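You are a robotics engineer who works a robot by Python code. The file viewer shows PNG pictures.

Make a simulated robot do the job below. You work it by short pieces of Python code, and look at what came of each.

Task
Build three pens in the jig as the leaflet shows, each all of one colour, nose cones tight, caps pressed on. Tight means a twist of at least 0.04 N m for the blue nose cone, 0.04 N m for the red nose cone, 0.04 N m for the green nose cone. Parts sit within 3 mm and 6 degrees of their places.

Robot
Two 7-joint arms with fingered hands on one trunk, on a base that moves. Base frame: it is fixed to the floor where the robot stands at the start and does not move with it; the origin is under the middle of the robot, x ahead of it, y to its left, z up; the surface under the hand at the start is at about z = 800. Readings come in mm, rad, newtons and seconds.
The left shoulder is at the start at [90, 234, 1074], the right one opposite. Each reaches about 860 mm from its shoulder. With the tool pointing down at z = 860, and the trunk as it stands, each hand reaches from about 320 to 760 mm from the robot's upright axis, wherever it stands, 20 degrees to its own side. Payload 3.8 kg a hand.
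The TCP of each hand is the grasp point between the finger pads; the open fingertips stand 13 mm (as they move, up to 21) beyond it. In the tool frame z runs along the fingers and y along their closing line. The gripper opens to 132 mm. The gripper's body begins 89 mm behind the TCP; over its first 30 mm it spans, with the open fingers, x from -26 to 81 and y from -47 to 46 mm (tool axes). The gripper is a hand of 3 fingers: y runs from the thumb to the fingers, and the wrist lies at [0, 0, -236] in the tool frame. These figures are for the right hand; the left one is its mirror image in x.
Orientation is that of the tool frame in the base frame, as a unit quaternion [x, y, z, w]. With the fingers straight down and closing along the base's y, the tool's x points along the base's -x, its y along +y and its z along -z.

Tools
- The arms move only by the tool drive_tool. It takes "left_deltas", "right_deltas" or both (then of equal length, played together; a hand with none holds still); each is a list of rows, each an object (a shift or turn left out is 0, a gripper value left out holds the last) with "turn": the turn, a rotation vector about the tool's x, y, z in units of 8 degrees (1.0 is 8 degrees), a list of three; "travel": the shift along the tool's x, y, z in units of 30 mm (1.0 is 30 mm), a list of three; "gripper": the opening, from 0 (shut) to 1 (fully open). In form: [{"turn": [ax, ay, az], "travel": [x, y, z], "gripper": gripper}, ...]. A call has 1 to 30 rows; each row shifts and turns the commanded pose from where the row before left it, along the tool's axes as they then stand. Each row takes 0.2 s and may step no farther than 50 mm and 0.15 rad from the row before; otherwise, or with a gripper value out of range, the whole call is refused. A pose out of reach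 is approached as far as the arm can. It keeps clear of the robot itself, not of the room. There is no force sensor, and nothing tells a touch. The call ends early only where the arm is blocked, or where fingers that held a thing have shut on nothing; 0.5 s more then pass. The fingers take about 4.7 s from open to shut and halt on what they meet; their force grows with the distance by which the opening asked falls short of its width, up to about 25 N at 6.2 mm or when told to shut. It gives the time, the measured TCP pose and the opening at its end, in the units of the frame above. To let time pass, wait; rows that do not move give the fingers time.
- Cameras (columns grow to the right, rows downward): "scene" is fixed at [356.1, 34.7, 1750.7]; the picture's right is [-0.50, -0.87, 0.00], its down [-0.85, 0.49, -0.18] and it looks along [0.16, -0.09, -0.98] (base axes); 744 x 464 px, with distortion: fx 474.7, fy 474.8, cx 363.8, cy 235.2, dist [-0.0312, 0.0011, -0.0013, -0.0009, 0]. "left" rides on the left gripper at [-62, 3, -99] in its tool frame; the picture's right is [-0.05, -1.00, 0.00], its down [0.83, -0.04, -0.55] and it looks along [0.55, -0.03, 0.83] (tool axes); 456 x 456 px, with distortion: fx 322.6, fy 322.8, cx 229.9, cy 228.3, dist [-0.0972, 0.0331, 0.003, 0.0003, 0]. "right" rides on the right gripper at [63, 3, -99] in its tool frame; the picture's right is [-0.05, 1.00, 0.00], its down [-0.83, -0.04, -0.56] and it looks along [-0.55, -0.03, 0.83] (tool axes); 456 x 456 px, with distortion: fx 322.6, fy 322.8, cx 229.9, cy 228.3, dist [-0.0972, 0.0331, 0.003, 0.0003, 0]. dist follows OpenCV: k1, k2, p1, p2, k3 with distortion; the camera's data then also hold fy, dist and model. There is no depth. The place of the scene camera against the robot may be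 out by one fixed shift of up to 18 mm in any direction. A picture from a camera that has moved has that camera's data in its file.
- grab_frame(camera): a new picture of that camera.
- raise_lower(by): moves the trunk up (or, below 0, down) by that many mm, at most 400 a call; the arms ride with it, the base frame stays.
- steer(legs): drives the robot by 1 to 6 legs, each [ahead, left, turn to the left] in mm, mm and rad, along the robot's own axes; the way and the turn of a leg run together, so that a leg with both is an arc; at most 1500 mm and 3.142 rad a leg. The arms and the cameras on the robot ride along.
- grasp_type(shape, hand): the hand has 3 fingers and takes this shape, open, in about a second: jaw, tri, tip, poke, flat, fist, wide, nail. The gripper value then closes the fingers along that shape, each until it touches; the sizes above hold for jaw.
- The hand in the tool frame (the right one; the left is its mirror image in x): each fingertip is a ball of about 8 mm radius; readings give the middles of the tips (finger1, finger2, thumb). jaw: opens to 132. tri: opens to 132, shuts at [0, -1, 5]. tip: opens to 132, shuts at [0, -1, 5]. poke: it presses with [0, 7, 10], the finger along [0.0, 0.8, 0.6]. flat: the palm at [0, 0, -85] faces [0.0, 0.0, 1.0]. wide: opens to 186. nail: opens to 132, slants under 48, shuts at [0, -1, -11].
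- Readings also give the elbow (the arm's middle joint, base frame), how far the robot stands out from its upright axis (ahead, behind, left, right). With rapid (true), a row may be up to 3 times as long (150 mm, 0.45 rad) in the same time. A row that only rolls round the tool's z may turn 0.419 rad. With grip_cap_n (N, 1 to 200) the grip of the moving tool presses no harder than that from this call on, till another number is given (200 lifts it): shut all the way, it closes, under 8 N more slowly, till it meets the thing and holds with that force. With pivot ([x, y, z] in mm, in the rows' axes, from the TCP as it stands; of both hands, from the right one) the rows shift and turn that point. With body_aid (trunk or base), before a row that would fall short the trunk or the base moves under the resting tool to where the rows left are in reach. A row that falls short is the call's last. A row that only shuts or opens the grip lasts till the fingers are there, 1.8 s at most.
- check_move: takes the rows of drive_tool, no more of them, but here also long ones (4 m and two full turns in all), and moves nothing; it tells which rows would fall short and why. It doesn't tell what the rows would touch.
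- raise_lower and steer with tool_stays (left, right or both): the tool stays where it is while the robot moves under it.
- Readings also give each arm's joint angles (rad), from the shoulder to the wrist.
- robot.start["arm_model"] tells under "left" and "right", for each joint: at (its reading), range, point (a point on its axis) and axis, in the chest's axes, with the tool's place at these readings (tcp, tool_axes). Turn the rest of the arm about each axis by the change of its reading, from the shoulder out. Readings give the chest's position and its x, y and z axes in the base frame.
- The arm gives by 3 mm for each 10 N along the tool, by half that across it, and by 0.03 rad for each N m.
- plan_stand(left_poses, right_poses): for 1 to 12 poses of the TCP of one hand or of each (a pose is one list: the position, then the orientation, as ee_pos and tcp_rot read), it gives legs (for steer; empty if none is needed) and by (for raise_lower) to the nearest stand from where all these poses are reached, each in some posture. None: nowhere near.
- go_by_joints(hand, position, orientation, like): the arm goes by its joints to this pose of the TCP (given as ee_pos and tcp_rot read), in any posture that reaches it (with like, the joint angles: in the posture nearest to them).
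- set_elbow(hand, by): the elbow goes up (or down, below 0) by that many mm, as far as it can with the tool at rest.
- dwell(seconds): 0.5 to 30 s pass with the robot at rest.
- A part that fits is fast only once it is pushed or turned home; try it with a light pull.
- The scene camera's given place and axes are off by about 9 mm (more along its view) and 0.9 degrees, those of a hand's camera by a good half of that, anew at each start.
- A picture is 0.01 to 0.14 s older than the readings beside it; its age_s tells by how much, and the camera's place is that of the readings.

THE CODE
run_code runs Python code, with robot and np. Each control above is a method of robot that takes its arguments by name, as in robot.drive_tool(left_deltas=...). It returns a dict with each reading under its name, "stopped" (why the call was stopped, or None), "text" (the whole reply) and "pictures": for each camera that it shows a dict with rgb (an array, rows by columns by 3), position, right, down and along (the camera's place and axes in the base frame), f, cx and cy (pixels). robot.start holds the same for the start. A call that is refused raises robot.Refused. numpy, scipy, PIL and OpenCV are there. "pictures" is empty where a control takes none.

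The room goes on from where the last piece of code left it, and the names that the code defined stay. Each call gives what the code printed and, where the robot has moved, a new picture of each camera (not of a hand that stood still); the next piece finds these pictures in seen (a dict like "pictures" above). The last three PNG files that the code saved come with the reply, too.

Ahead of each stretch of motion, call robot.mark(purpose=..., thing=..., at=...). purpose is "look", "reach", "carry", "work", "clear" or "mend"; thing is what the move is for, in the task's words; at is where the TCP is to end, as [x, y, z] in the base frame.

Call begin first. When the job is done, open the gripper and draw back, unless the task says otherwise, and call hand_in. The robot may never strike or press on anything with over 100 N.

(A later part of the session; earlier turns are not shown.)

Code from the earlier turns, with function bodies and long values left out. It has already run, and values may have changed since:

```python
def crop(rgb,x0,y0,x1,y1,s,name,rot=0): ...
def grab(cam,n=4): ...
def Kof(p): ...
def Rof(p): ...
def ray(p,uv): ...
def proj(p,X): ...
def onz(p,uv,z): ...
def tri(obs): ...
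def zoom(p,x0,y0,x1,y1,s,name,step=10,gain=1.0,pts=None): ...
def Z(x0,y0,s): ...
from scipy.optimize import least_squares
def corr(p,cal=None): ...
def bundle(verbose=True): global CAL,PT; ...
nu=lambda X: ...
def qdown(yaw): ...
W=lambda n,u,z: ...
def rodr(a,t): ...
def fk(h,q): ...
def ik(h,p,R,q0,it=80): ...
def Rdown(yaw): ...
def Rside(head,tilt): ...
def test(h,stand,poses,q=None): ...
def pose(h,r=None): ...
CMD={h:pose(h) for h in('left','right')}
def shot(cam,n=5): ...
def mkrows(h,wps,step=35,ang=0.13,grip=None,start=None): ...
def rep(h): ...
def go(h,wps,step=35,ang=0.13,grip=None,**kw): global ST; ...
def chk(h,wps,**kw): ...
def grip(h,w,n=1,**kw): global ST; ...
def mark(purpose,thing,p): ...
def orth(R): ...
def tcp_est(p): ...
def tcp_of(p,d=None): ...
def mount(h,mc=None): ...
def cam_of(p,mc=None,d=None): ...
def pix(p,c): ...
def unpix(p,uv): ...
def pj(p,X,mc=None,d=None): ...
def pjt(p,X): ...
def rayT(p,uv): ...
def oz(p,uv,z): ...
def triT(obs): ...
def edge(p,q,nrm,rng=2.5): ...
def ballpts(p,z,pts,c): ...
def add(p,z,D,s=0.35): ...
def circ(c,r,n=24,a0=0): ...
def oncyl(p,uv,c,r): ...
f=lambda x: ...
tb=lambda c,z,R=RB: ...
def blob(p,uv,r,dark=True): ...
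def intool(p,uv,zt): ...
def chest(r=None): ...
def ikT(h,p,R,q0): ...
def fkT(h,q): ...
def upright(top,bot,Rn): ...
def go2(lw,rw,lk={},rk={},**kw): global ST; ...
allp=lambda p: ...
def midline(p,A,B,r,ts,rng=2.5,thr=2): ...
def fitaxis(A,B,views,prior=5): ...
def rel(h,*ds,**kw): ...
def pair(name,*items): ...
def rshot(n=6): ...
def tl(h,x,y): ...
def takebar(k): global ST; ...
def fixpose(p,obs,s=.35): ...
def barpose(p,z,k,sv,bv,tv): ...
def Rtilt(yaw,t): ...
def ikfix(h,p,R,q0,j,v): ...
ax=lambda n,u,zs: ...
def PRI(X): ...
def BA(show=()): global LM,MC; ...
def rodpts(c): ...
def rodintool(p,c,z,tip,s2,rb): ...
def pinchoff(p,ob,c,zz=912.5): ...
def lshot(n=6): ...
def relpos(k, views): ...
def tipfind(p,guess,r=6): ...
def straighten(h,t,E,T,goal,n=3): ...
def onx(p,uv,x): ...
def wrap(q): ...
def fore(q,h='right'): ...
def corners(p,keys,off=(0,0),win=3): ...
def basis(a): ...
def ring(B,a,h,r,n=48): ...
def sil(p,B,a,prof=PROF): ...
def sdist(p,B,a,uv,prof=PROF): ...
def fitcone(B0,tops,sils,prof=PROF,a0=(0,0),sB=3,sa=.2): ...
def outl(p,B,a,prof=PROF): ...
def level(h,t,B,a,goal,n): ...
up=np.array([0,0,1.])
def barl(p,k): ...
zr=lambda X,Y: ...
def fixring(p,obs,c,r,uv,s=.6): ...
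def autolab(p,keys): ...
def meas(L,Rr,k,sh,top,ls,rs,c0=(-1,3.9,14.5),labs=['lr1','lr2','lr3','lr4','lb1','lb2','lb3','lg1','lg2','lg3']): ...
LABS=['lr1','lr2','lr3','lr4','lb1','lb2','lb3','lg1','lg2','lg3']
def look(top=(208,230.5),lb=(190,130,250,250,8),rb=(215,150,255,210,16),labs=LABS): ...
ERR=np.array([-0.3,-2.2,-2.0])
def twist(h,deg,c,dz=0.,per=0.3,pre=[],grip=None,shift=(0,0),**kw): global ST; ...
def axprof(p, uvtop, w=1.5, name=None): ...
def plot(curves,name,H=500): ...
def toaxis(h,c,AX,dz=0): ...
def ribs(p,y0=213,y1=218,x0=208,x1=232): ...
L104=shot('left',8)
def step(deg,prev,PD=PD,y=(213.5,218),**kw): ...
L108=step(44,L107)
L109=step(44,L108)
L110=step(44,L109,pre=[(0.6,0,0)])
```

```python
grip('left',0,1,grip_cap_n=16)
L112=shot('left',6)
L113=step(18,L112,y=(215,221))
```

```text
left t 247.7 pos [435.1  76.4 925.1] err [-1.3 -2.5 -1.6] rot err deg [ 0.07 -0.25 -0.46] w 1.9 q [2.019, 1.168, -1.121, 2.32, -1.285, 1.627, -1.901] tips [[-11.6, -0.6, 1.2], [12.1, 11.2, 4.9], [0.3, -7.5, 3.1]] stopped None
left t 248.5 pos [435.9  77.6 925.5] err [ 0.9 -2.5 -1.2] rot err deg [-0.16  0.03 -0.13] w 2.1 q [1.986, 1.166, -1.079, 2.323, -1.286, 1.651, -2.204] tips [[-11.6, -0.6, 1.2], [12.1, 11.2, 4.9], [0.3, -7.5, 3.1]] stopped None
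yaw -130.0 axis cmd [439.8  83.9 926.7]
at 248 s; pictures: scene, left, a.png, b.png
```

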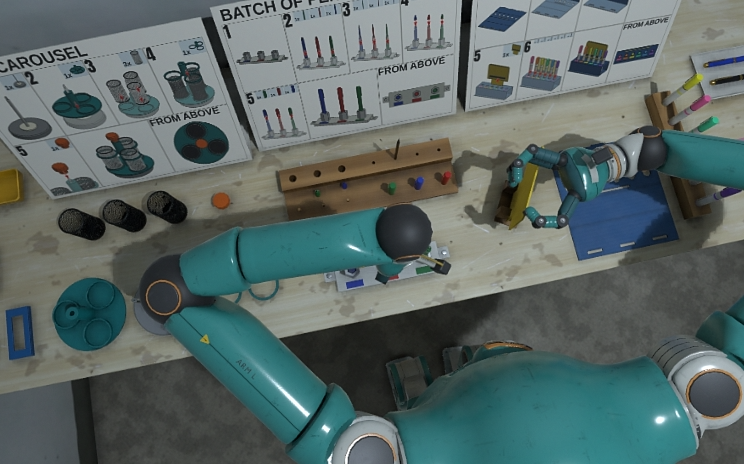

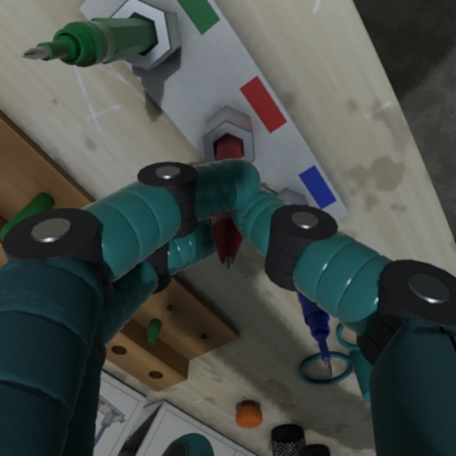

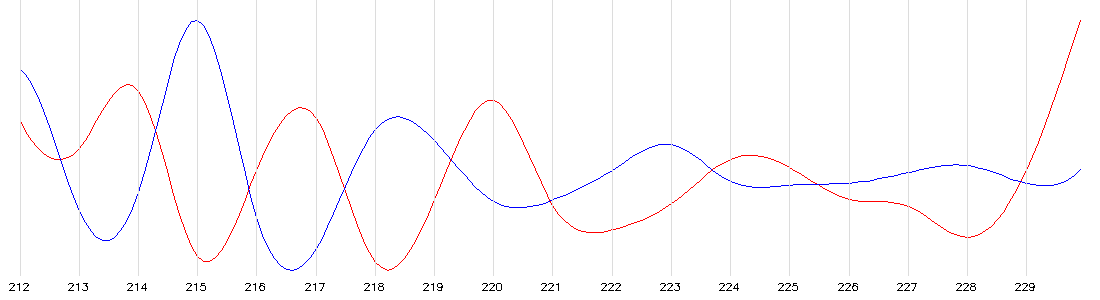

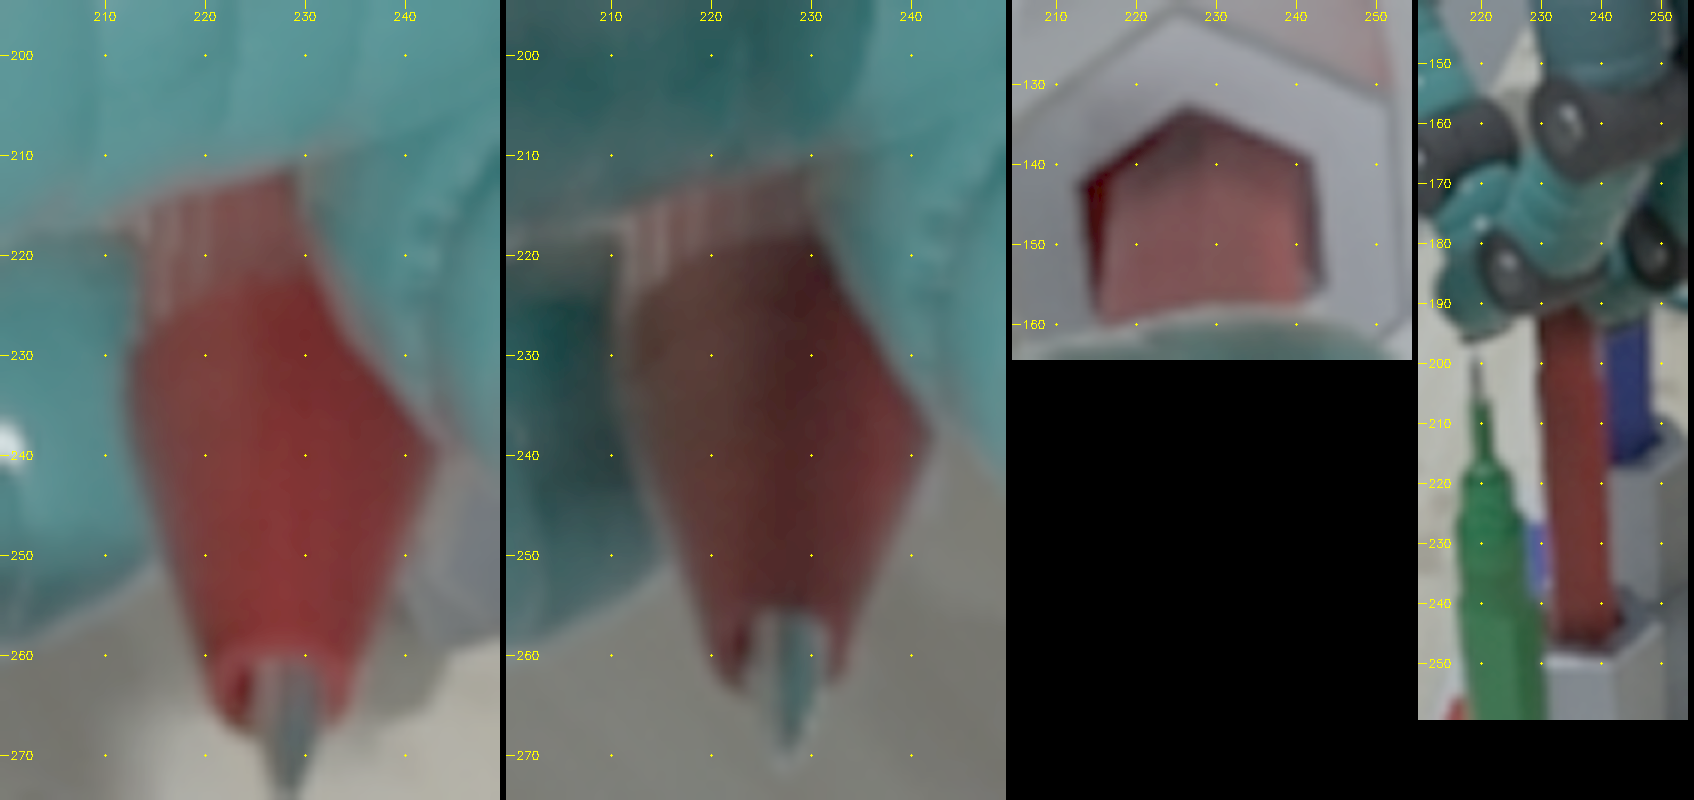

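```python
L114=step(9,L113,y=(215,219))
```

```text
left t 249.0 pos [434.1  77.8 924.6] err [-0.3 -3.1 -2.1] rot err deg [-0.2  -0.11 -0.33] w 1.8 q [1.969, 1.162, -1.058, 2.327, -1.29, 1.662, -2.36] tips [[-11.6, -0.6, 1.2], [12.1, 11.2, 4.9], [0.3, -7.5, 3.1]] stopped None
yaw -139.0 axis cmd [439.8  83.9 926.7]
at 249 s; pictures: scene, left, a.png, b.png
```

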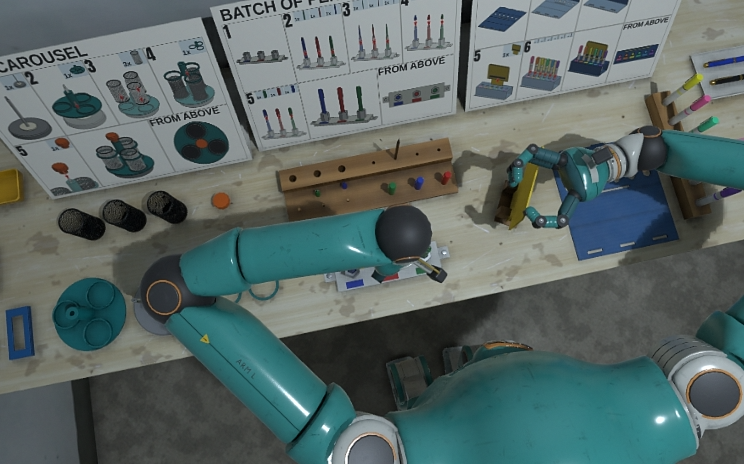

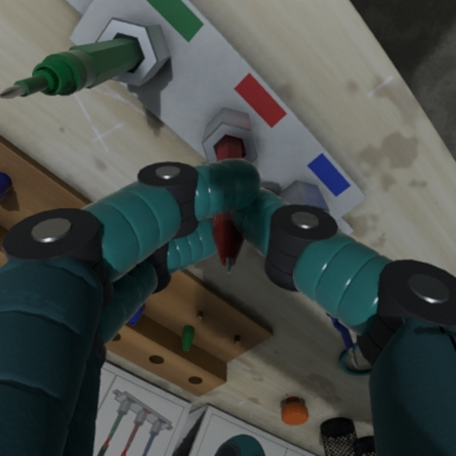

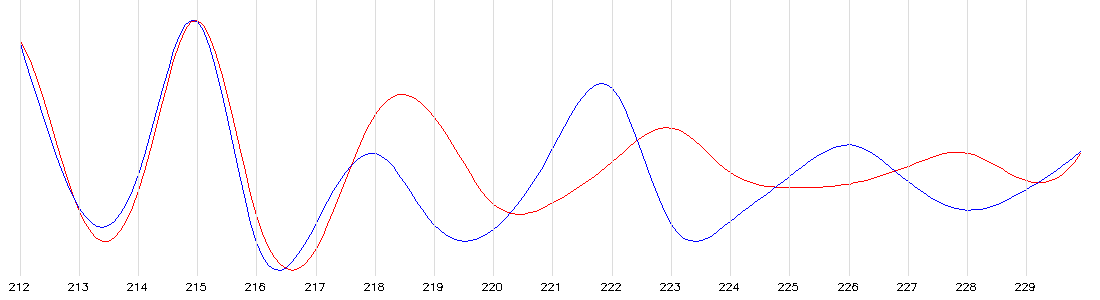

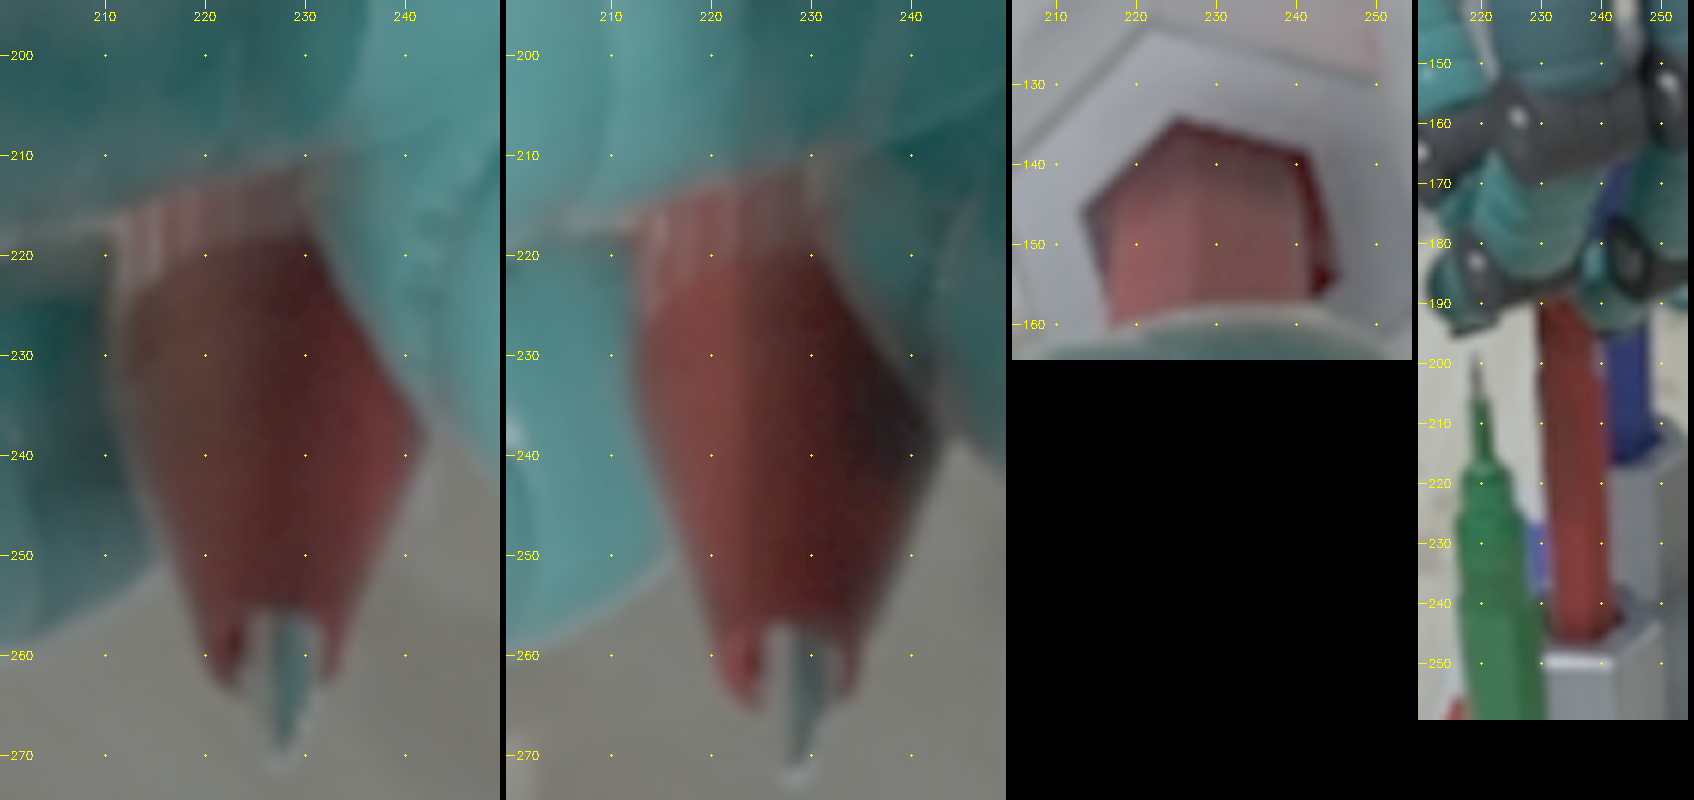

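```python
p0=CMD['left'][0].copy()
mark('clear','red nose cone',p0+[0,0,42])
grip('left',18,1)
L115=shot('left',6)
pair('a.png',(L104,205,185,255,275,10,{'gain':2.0}),(L115,205,185,255,275,10,{'gain':2.0}))
RC=Rdown(12);ERK=np.array([-0.4,-1.8,-1.7])
gB=LM['conB']-RC@np.array([-8.4,-0.6,0]);gB[2]=824.3
go('left',[(p0+[0,0,42],None,{'n':2})])
mark('reach','blue nose cone',gB)
wps=[((490,98,978),Rdown(-90),{'n':6}),((570,122,945),Rdown(-33),{'n':7}),((600,131.5,890),Rdown(0),{'n':4}),(gB-ERK+[0,0,28],RC,{'n':2})]
chk('left',wps,grip=15)
go('left',wps,grip=15)
L116=shot('left')
P=pj(L116,[LM[k] for k in ['conB','conG','peg3','peg2','rbR','boltL']]);print(P.round(1))
zoom(L116,0,0,456,456,2,'b.png',step=50,gain=1.5,pts=P)
```

```text
left t 250.5 pos [433.8  79.6 926.6] err [-0.6 -1.3 -0.1] rot err deg [-0.16  0.04  0.03] w 17.2 q [1.967, 1.166, -1.058, 2.327, -1.288, 1.663, -2.36] tips [[-12.3, 16.0, 5.2], [12.3, 17.3, 5.2], [0.8, -17.6, 3.9]] stopped None
left t 251.3 pos [434.1  79.4 969.7] err [-0.3 -1.5  1. ] rot err deg [-0.16  0.04  0.03] w 17.1 q [2.068, 1.178, -1.019, 2.271, -1.169, 1.717, -2.377] tips [[-12.0, 18.0, 5.2], [12.3, 17.3, 5.2], [0.8, -17.6, 3.9]] stopped None
19 every row is in reach
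left fingertips at the last pose, as now bent (base frame): [[629.0, -55.0, 847.0], [605.0, -52.0, 847.0], [613.0, -88.0, 848.0]]
left t 255.6 pos [604.2 131.9 851.3] err [-0.3 -1.  -2.7] rot err deg [ 0.14 -0.08 -0.11] w 15.4 q [1.96, 1.148, -1.386, 1.761, -1.461, 1.478, -0.312] tips [[-12.2, 14.5, 5.1], [11.8, 14.8, 4.5], [0.4, -17.2, 4.2]] stopped None
[[235.3 170.5]
 [ 78.9 147.2]
 [220.9 215.5]
 [111.6 190.7]
 [437.2 139.2]
 [ 82.5 352.3]]
at 256 s; pictures: scene, right, left, a.png, b.png
```

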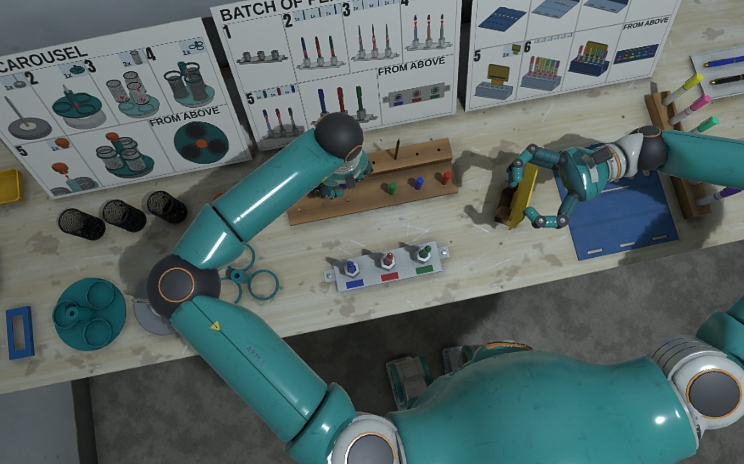

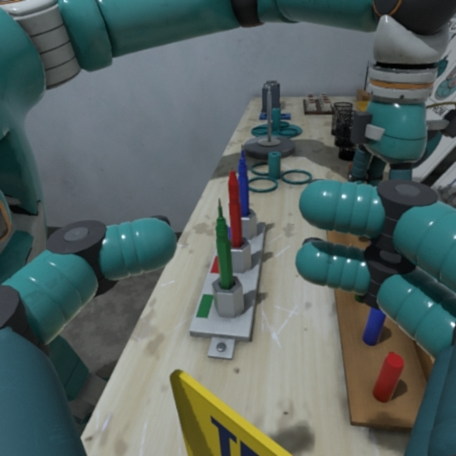

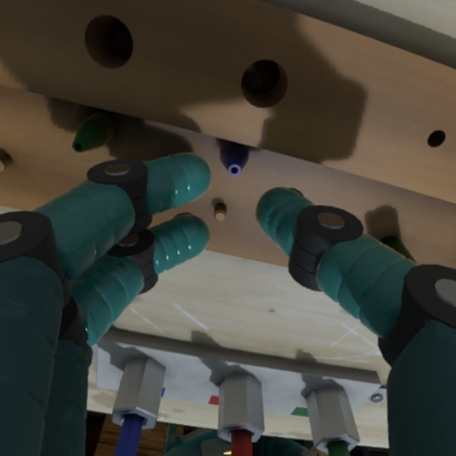

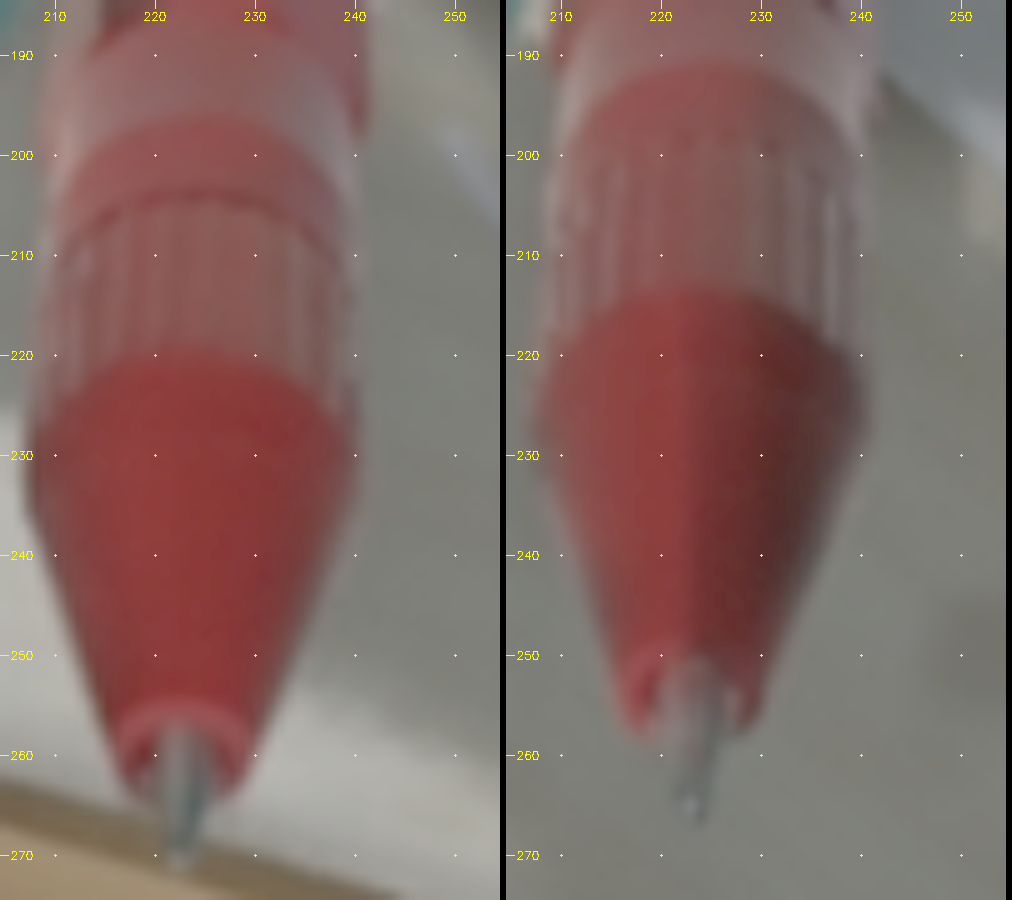

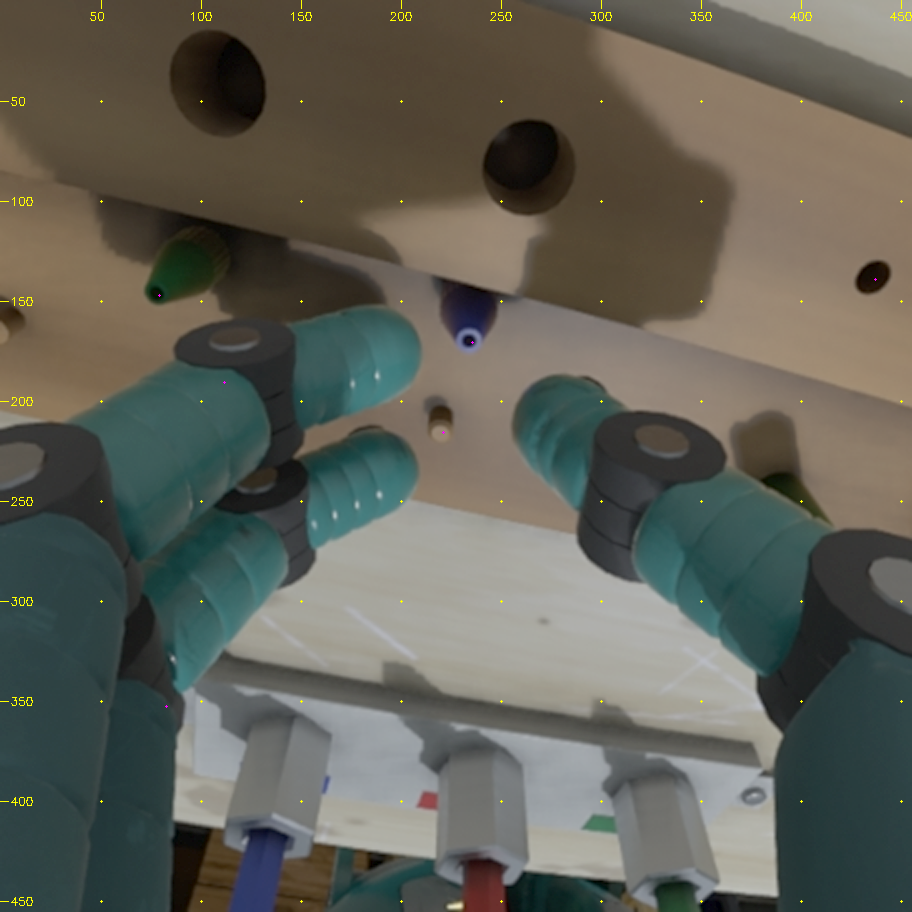

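```python
def rackfix(L,keys):
    L.pop('d',None);P=pj(L,[LM[k] for k in keys]);rad={'conB':5,'conG':5,'rbR':12,'peg3':7,'peg2':7}
    ob=[(k,blob(L,q,rad[k],dark=not k.startswith('peg'))) for k,q in zip(keys,P)]
    print([(k,(u-q).round(1)) for (k,u),q in zip(ob,P)]);fixpose(L,ob,.6);return tcp_of(L)
t,R=rackfix(L116,['conB','conG','rbR']);print(t,gB,R.T@(LM['conB']-t))
e=[oz(L116,edge(L116,pj(L116,[622.5,u,830.3])[0],np.array([0,1.]),3)[0],830.3) for u in (112,118,142,150)];print(np.round(e,1))
```

```text
[('conB', array([-1.3, -0.7])), ('conG', array([-1. , -0.9])), ('rbR', array([-1.2, -1.1]))]
pose fix [-0.14 -0.46  0.19] res px 0.19
[603.81313171 131.2358818  851.79784377] [604.06666398 131.16669638 824.3       ] [-8.60745917 -0.73843775 19.17114293]
[[621.9 111.8 830.3]
 [621.9 117.8 830.3]
 [621.8 141.8 830.3]
 [622.  149.9 830.3]]
at 256 s; pictures: none, as the robot has not moved
```

```python
rel('left',(-0.1,0,-20,2),(0,0,-7.3,2))
L117=shot('left');t,R=rackfix(L117,['conB','conG']);print(t,gB,R.T@(LM['conB']-t))
zoom(L117,120,110,350,290,4,'b.png',step=10,gain=1.8)
```

```text
left t 256.7 pos [604.3 131.1 824.8] err [-0.1 -1.9 -1.9] rot err deg [ 0.08  0.14 -0.11] w 15.4 q [1.913, 1.133, -1.401, 1.759, -1.499, 1.435, -0.314] tips [[-12.2, 14.5, 5.1], [11.8, 14.8, 4.5], [0.4, -17.2, 4.2]] stopped None
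[('conB', array([-1.6, -2. ])), ('conG', array([-0.6, -2.1]))]
pose fix [-0.24 -0.48  0.55] res px 0.21
[603.83119102 131.27917511 825.60488059] [604.06666398 131.16669638 824.3       ] [-8.59520634 -0.73128207 -7.05015979]
at 257 s; pictures: scene, left, b.png
```

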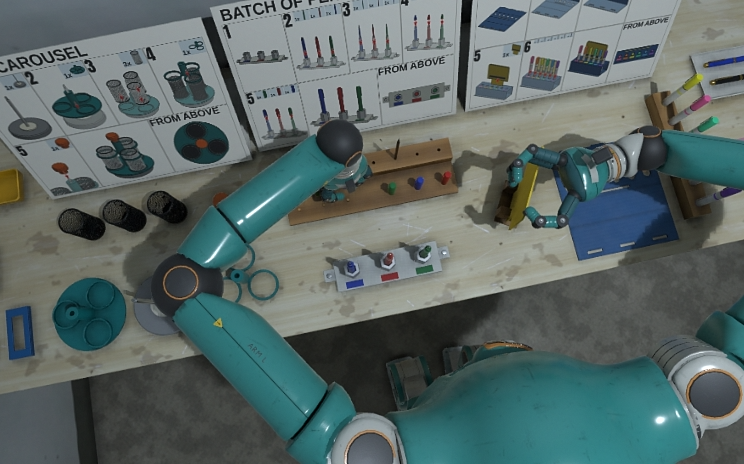

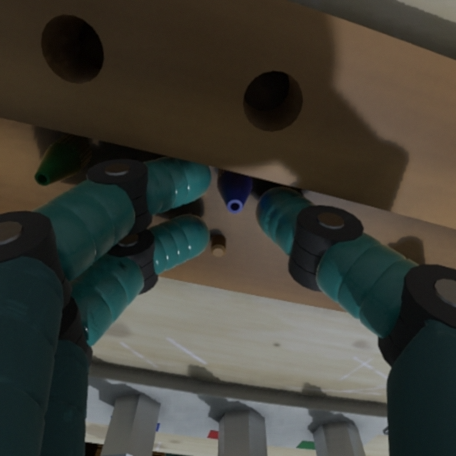

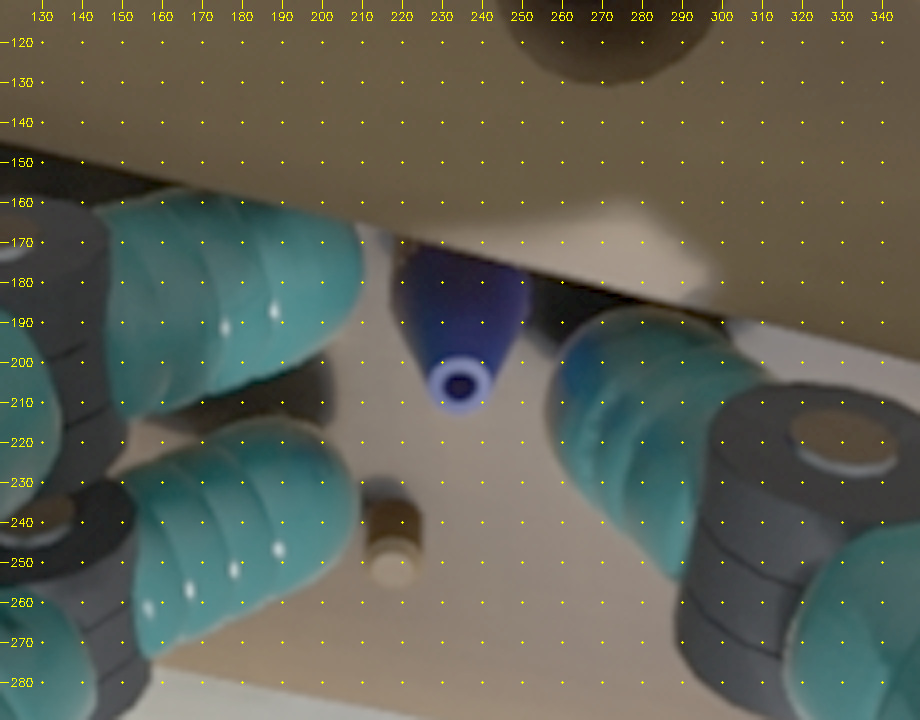

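```python
rel('left',(0.1,0,-1.5,1))
grip('left',0,1,grip_cap_n=2)
L118=shot('left');u=blob(L118,(234,208),6);print(u,intool(L118,u,-8.8))
zoom(L118,120,110,350,290,4,'b.png',step=10,gain=1.8)
```

```text
left t 257.4 pos [604.3 131.8 823.1] err [-0.1 -1.2 -2.1] rot err deg [-0.03  0.11 -0.11] w 15.4 q [1.911, 1.133, -1.401, 1.759, -1.501, 1.433, -0.314] tips [[-12.2, 14.5, 5.1], [11.8, 14.8, 4.5], [0.4, -17.2, 4.2]] stopped None
left t 258.5 pos [604.3 131.6 823.3] err [-0.2 -1.3 -1.9] rot err deg [-0.03  0.11 -0.11] w 1.1 q [1.911, 1.133, -1.401, 1.759, -1.501, 1.433, -0.314] tips [[-11.6, 12.3, 5.6], [11.9, 6.6, 4.3], [0.0, -9.1, 4.8]] stopped None
[231.24232045 207.07460131] [-9.25894429  0.30814453 -8.8       ]
at 258 s; pictures: scene, left, b.png
```

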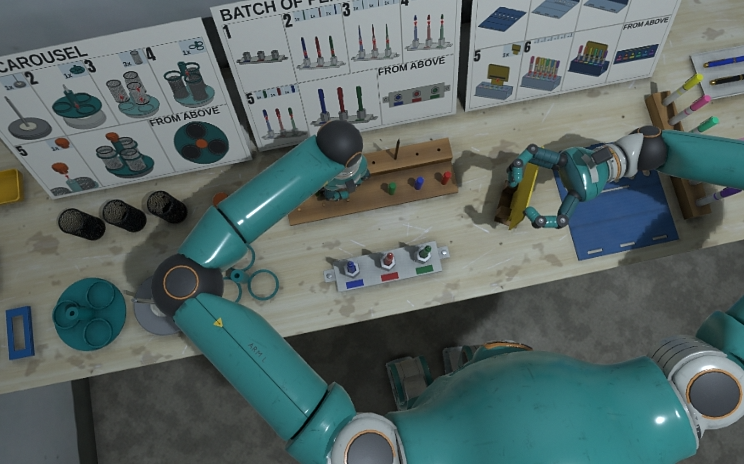

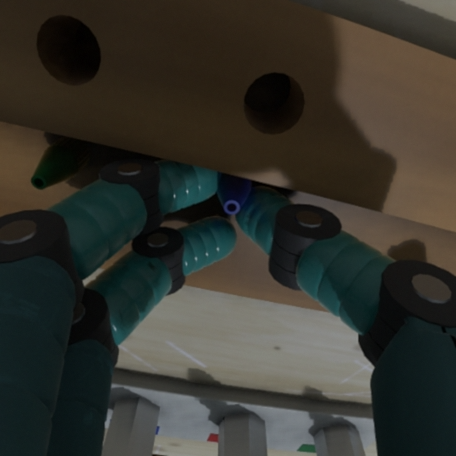

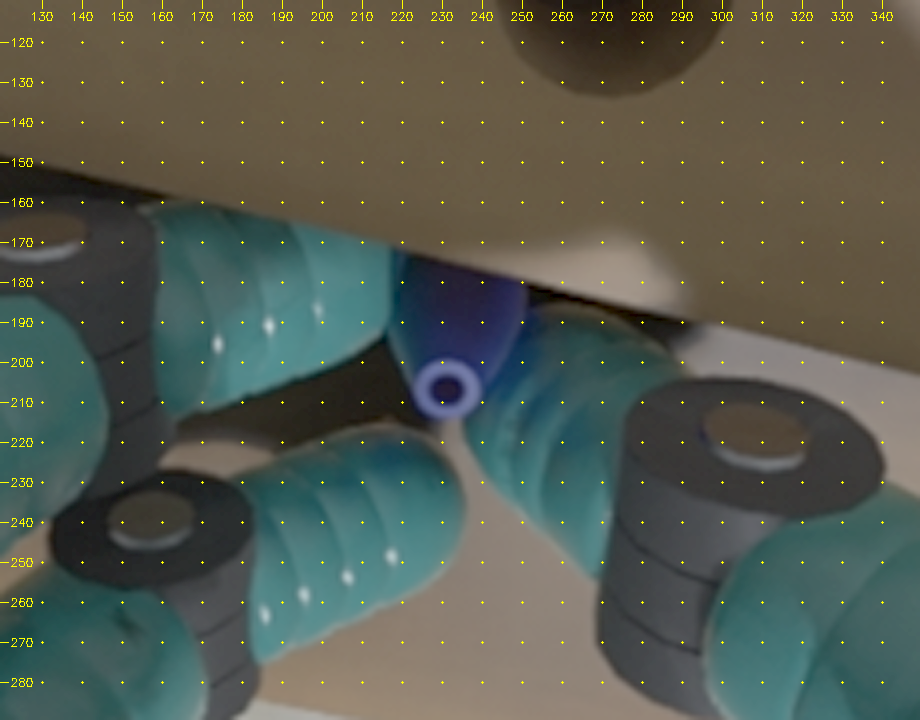

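```python
RS=Rdown(160)
goal=LM['topB']-RS@np.array([-9,0.2,0]);goal[2]=968
mark('carry','blue nose cone',goal)
rel('left',(-0.7,0,6,1),(-4,0,14,1))
L119=shot('left',3);u=blob(L119,(231,207),6);print(u,intool(L119,u,-8.8))
zoom(L119,170,130,290,240,7,'b.png',step=10,gain=1.8)
```

```text
left t 259.2 pos [600.1 131.8 843.3] err [ 0.3 -1.2 -1.9] rot err deg [ 0.    0.   -0.23] w 1.1 q [1.937, 1.152, -1.382, 1.778, -1.475, 1.466, -0.307] tips [[-11.6, 12.3, 5.6], [11.9, 6.6, 4.3], [0.0, -9.1, 4.8]] stopped None
[229.5904142  204.25751479] [-10.16366962   0.82530859  -8.8       ]
at 259 s; pictures: scene, right, left, b.png
```

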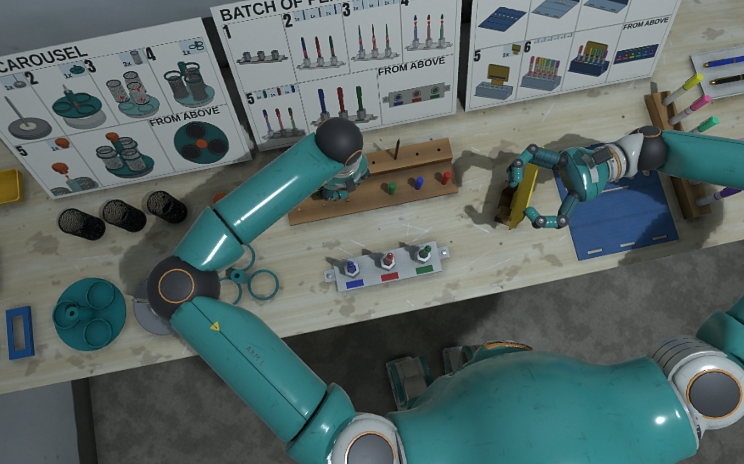

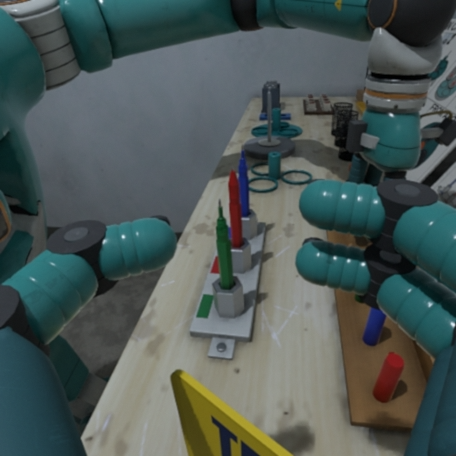

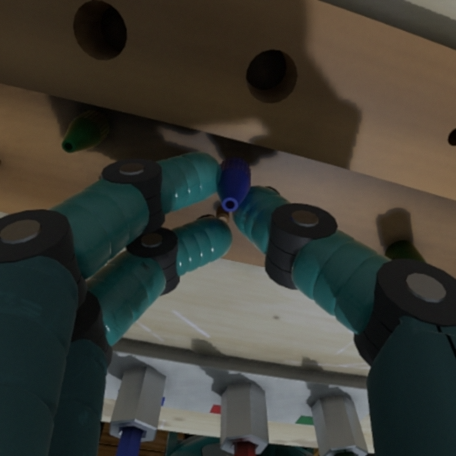

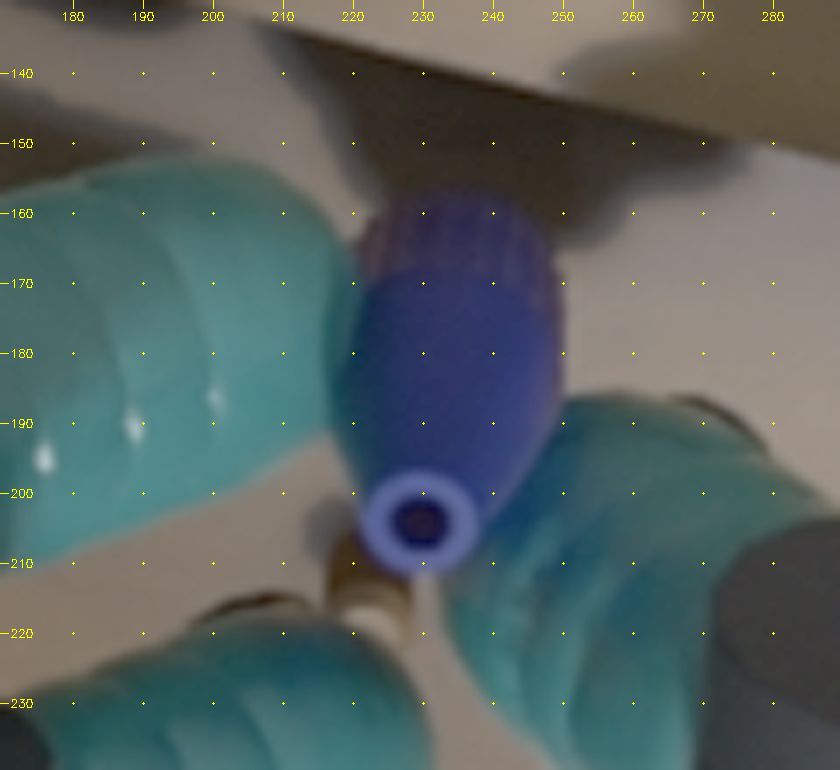

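```python
a0=shot('left',2);u0=blob(a0,(229.5,204),6)
ST=robot.dwell(seconds=0.5)
L120=shot('left',2);u1=blob(L120,u0,6);print(u0,u1);rep('left')
zoom(L120,170,130,290,240,7,'b.png',step=10,gain=1.8)
```

```text
[229.59069405 204.24401366] [229.7268995  204.23615127]
left t 259.7 pos [600.4 132.  843.4] err [ 0.6 -1.  -1.8] rot err deg [-0.03  0.11 -0.11] w 1.1 q [1.937, 1.152, -1.382, 1.777, -1.475, 1.466, -0.307] tips [[-11.6, 12.3, 5.6], [11.9, 6.6, 4.3], [0.0, -9.1, 4.8]] stopped None
at 260 s; pictures: scene, right, b.png
```

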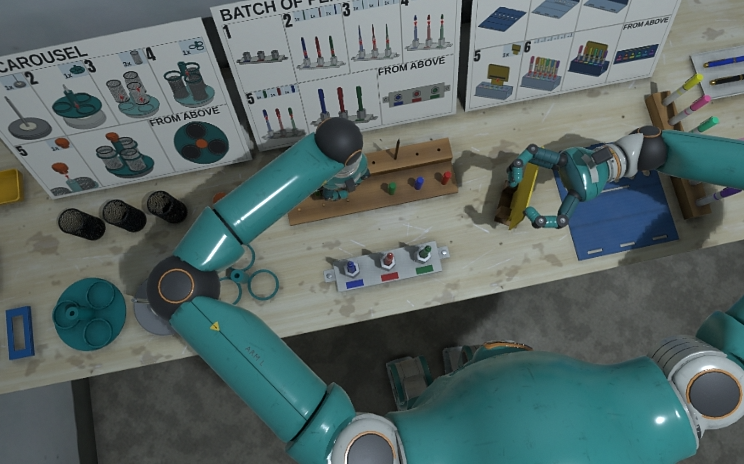

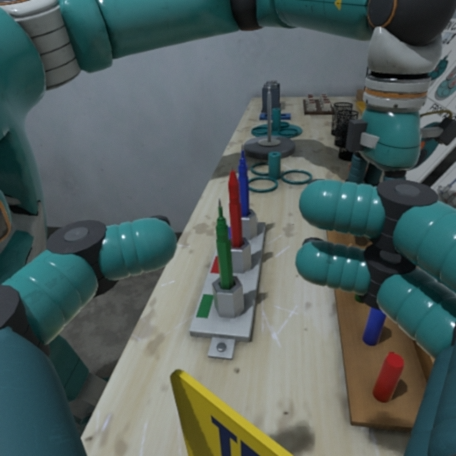

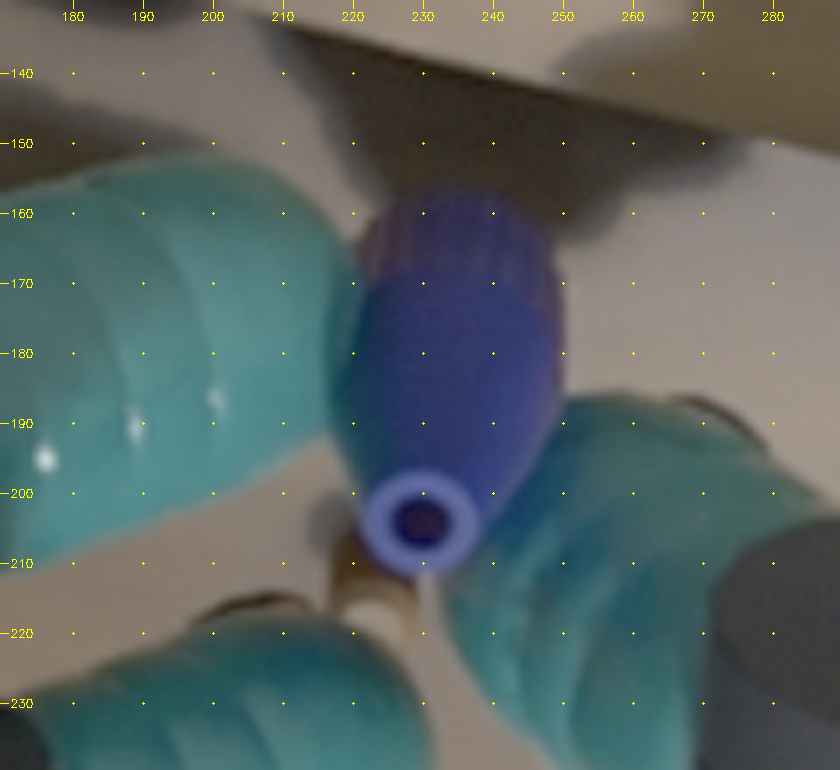

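```python
zl=Z(170,130,7);t,R=tcp_of(L120)
lsB=[zl(358,255),zl(385,208),zl(455,184),zl(520,205),zl(555,255),zl(566,350),zl(548,440),zl(495,520),zl(332,410),zl(355,480)]
B,a=fitcone(t+R@[-9.3,0,15.3],[(L120,u1)],[(L120,lsB)],sB=np.array([3,3,.4]))
print(R.T@(B-t),R.T@a)
RS=Rdown(165);cb=R.T@(B-t)
goal=LM['topB']-RS@cb;goal[2]=967.5;goal-=ERR
wps=[((593,134,905),Rdown(34),{'n':3}),((560,140,952),Rdown(66),{'n':4}),((500,149,975),Rdown(115),{'n':6}),(goal,RS,{'n':6})]
chk('left',wps)
go('left',wps)
L121,R121=look(top=u1,lb=(200,110,270,220,8),rb=(222,115,262,175,15))
```

```text
B [610.2  133.21 827.74] lean deg [-0.5  4. ] sd [0.18 0.1  0.38] [0.4 0.3] res 1.57
[-9.92411445 -0.95160113 15.39955369] [-0.00453491  0.0692513  -0.99758894]
19 every row is in reach
left fingertips at the last pose, as now bent (base frame): [[458.0, -7.0, 962.0], [480.0, -16.0, 964.0], [479.0, 4.0, 964.0]]
left t 264.1 pos [450.2 148.9 966.7] err [ 0.9 -1.5 -2.8] rot err deg [-0.01  0.34 -0.06] w 1.1 q [2.334, 1.477, -1.426, 2.281, -1.121, 1.553, 2.613] tips [[-11.6, 12.3, 5.6], [11.9, 6.6, 4.3], [0.0, -9.1, 4.8]] stopped None
pose fix [-0.07 -1.07  0.69] res px 0.44
tcp [450.12 147.67 968.32] top [229.4  204.97]
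at 264 s; pictures: scene, left, b.png
```

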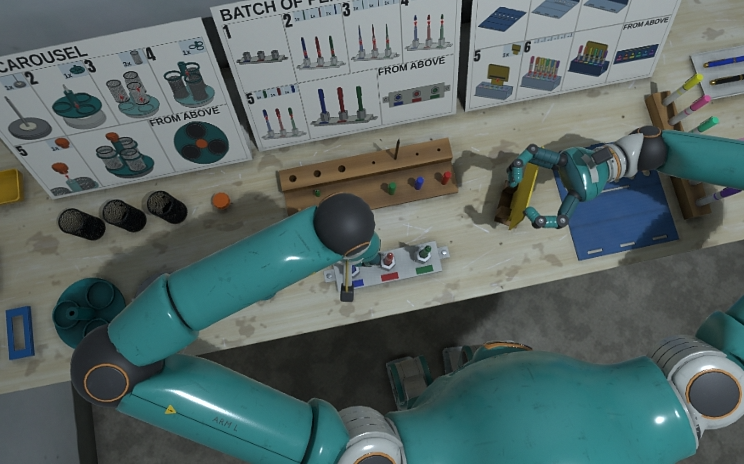

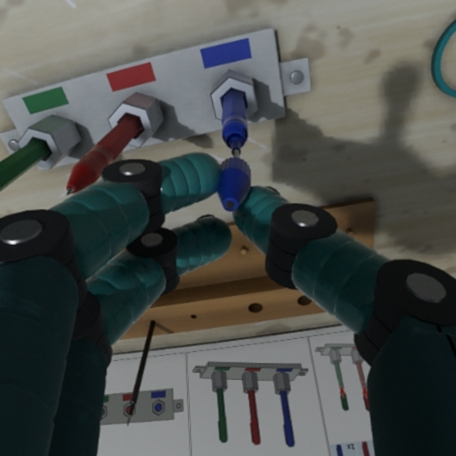

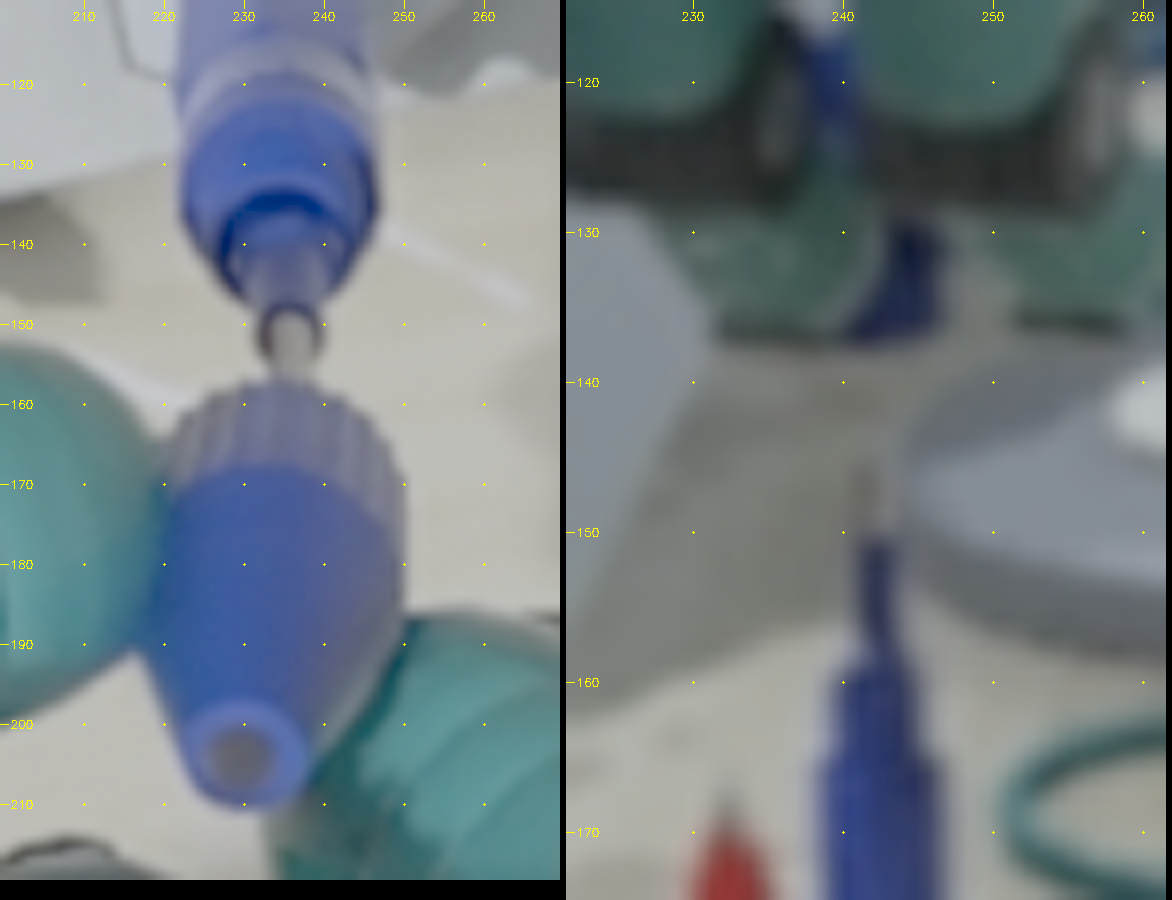

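```python
NK=8.3
def meas(L,Rr,k,sh,top,ls,rs,c0,sB=1.0,rbar=None):
    L.pop('d',None);ob=autolab(L,[q for q in LABS if (pj(L,LM[q])>8).all() and (pj(L,LM[q])<448).all()]);fixpose(L,ob)
    # barrel axis from its shoulder ring (left) and its sides (right)
    def f(x):
        c=np.r_[x,LM[k][2]]
        r=[sdist(L,c,up,sh,[(-NK,5.5)])/.3,(x-LM[k][:2])/2]
        if rbar is not None: r.append(sdist(Rr,c,up,rbar,[(-20,5.4),(-NK,5.4)])/.3)
        return np.concatenate(r)
    q=least_squares(f,LM[k][:2]);N=np.r_[q.x,LM[k][2]];t,R=tcp_of(L);print('tcp',t.round(2),'neck',N.round(2),'res',np.abs(q.fun).max().round(1))
    B,a=fitcone(t+R@np.array(c0),[(L,top)],[(L,ls)]+([(Rr,rs)] if rs else []),sB=np.array([3,3,sB]))
    print('tool',(R.T@(B-t)).round(2),(R.T@a).round(3),'offset',(B-N).round(2));return t,R,B,a,N
def barl2(p,N): return np.vstack([outl(p,N,up,[(0,3.9)]),outl(p,N,up,[(0,3.9),(-NK,3.9)]),outl(p,N,up,[(-20,5.5),(-NK,5.5)]),outl(p,N,up,[(-NK,5.5)])])
zl=Z(200,110,8);zr=lambda X,Y:Z(222,115,15)(X-566,Y)
lsB=[zl(166,460),zl(190,412),zl(235,385),zl(285,378),zl(340,392),zl(385,432),zl(406,490),zl(407,590),zl(375,680),zl(325,750),zl(145,660),zl(172,745)]
t,R,B,a,N=meas(L121,R121,'topB',[zl(180,195),zl(192,140),zl(230,103),zl(280,95),zl(330,106),zl(368,145),zl(381,200),zl(368,245),zl(192,240)],(229.7,204.2),lsB,[zr(947,260),zr(948,305),zr(880,349),zr(915,343)],cb)
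pair('b.png',(L121,200,110,270,220,8,{'gain':2.0,'pts':np.vstack([outl(L121,B,a),barl2(L121,N)])}),(R121,222,115,262,175,15,{'gain':1.6,'pts':np.vstack([outl(R121,B,a),barl2(R121,N)])}))
```

```text
pose fix [-0.07 -1.07  0.69] res px 0.44
tcp [450.12 147.67 968.32] neck [439.29 151.45 922.89] res 2.9
B [441.15 151.02 952.4 ] lean deg [-1.3 -3.7] sd [0.15 0.09 0.34] [0.4 0.3] res 1.35
tool [-9.42 -0.97 15.99] [-0.011  0.072 -0.997] offset [ 1.86 -0.43 29.51]
at 264 s; pictures: b.png
```

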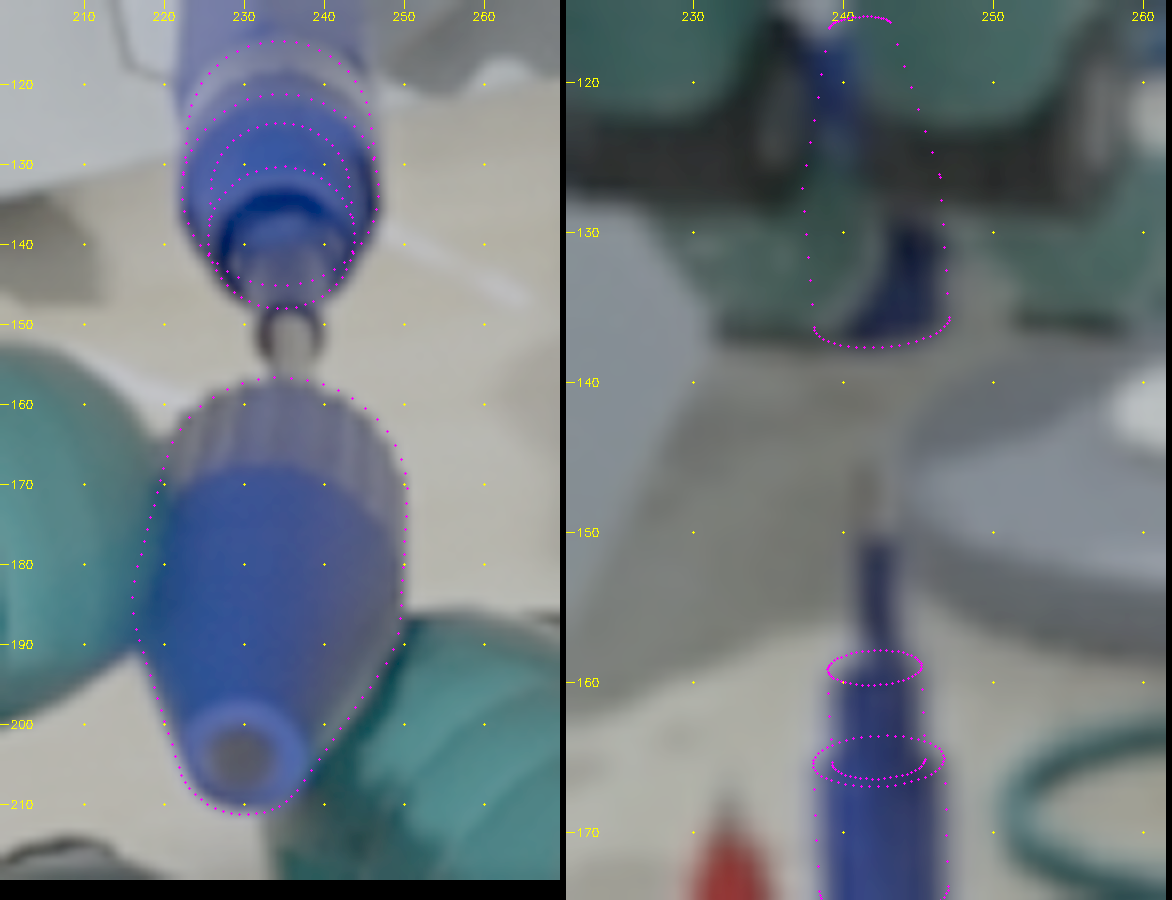

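```python
NB=np.array([439.5,151.45,922.9])
w=level('left',t,B,a,np.r_[NB[:2],946],1)
go('left',[w,(w[0]+[0,0,-20.5],None,{'n':2})])
L122,R122=look(top=u1,lb=(200,120,270,230,8),rb=(222,130,262,190,15))
```

```text
left t 265.1 pos [448.  149.9 939.3] err [-0.1 -1.9 -3.3] rot err deg [-0.08 -0.02 -0.09] w 1.1 q [2.279, 1.531, -1.475, 2.32, -1.157, 1.442, 2.566] tips [[-11.6, 12.3, 5.6], [11.9, 6.6, 4.3], [0.0, -9.1, 4.8]] stopped None
pose fix [ 0.46 -0.83  0.96] res px 0.37
tcp [448.2  149.35 940.22] top [229.25 205.55]
at 265 s; pictures: scene, left, b.png
```

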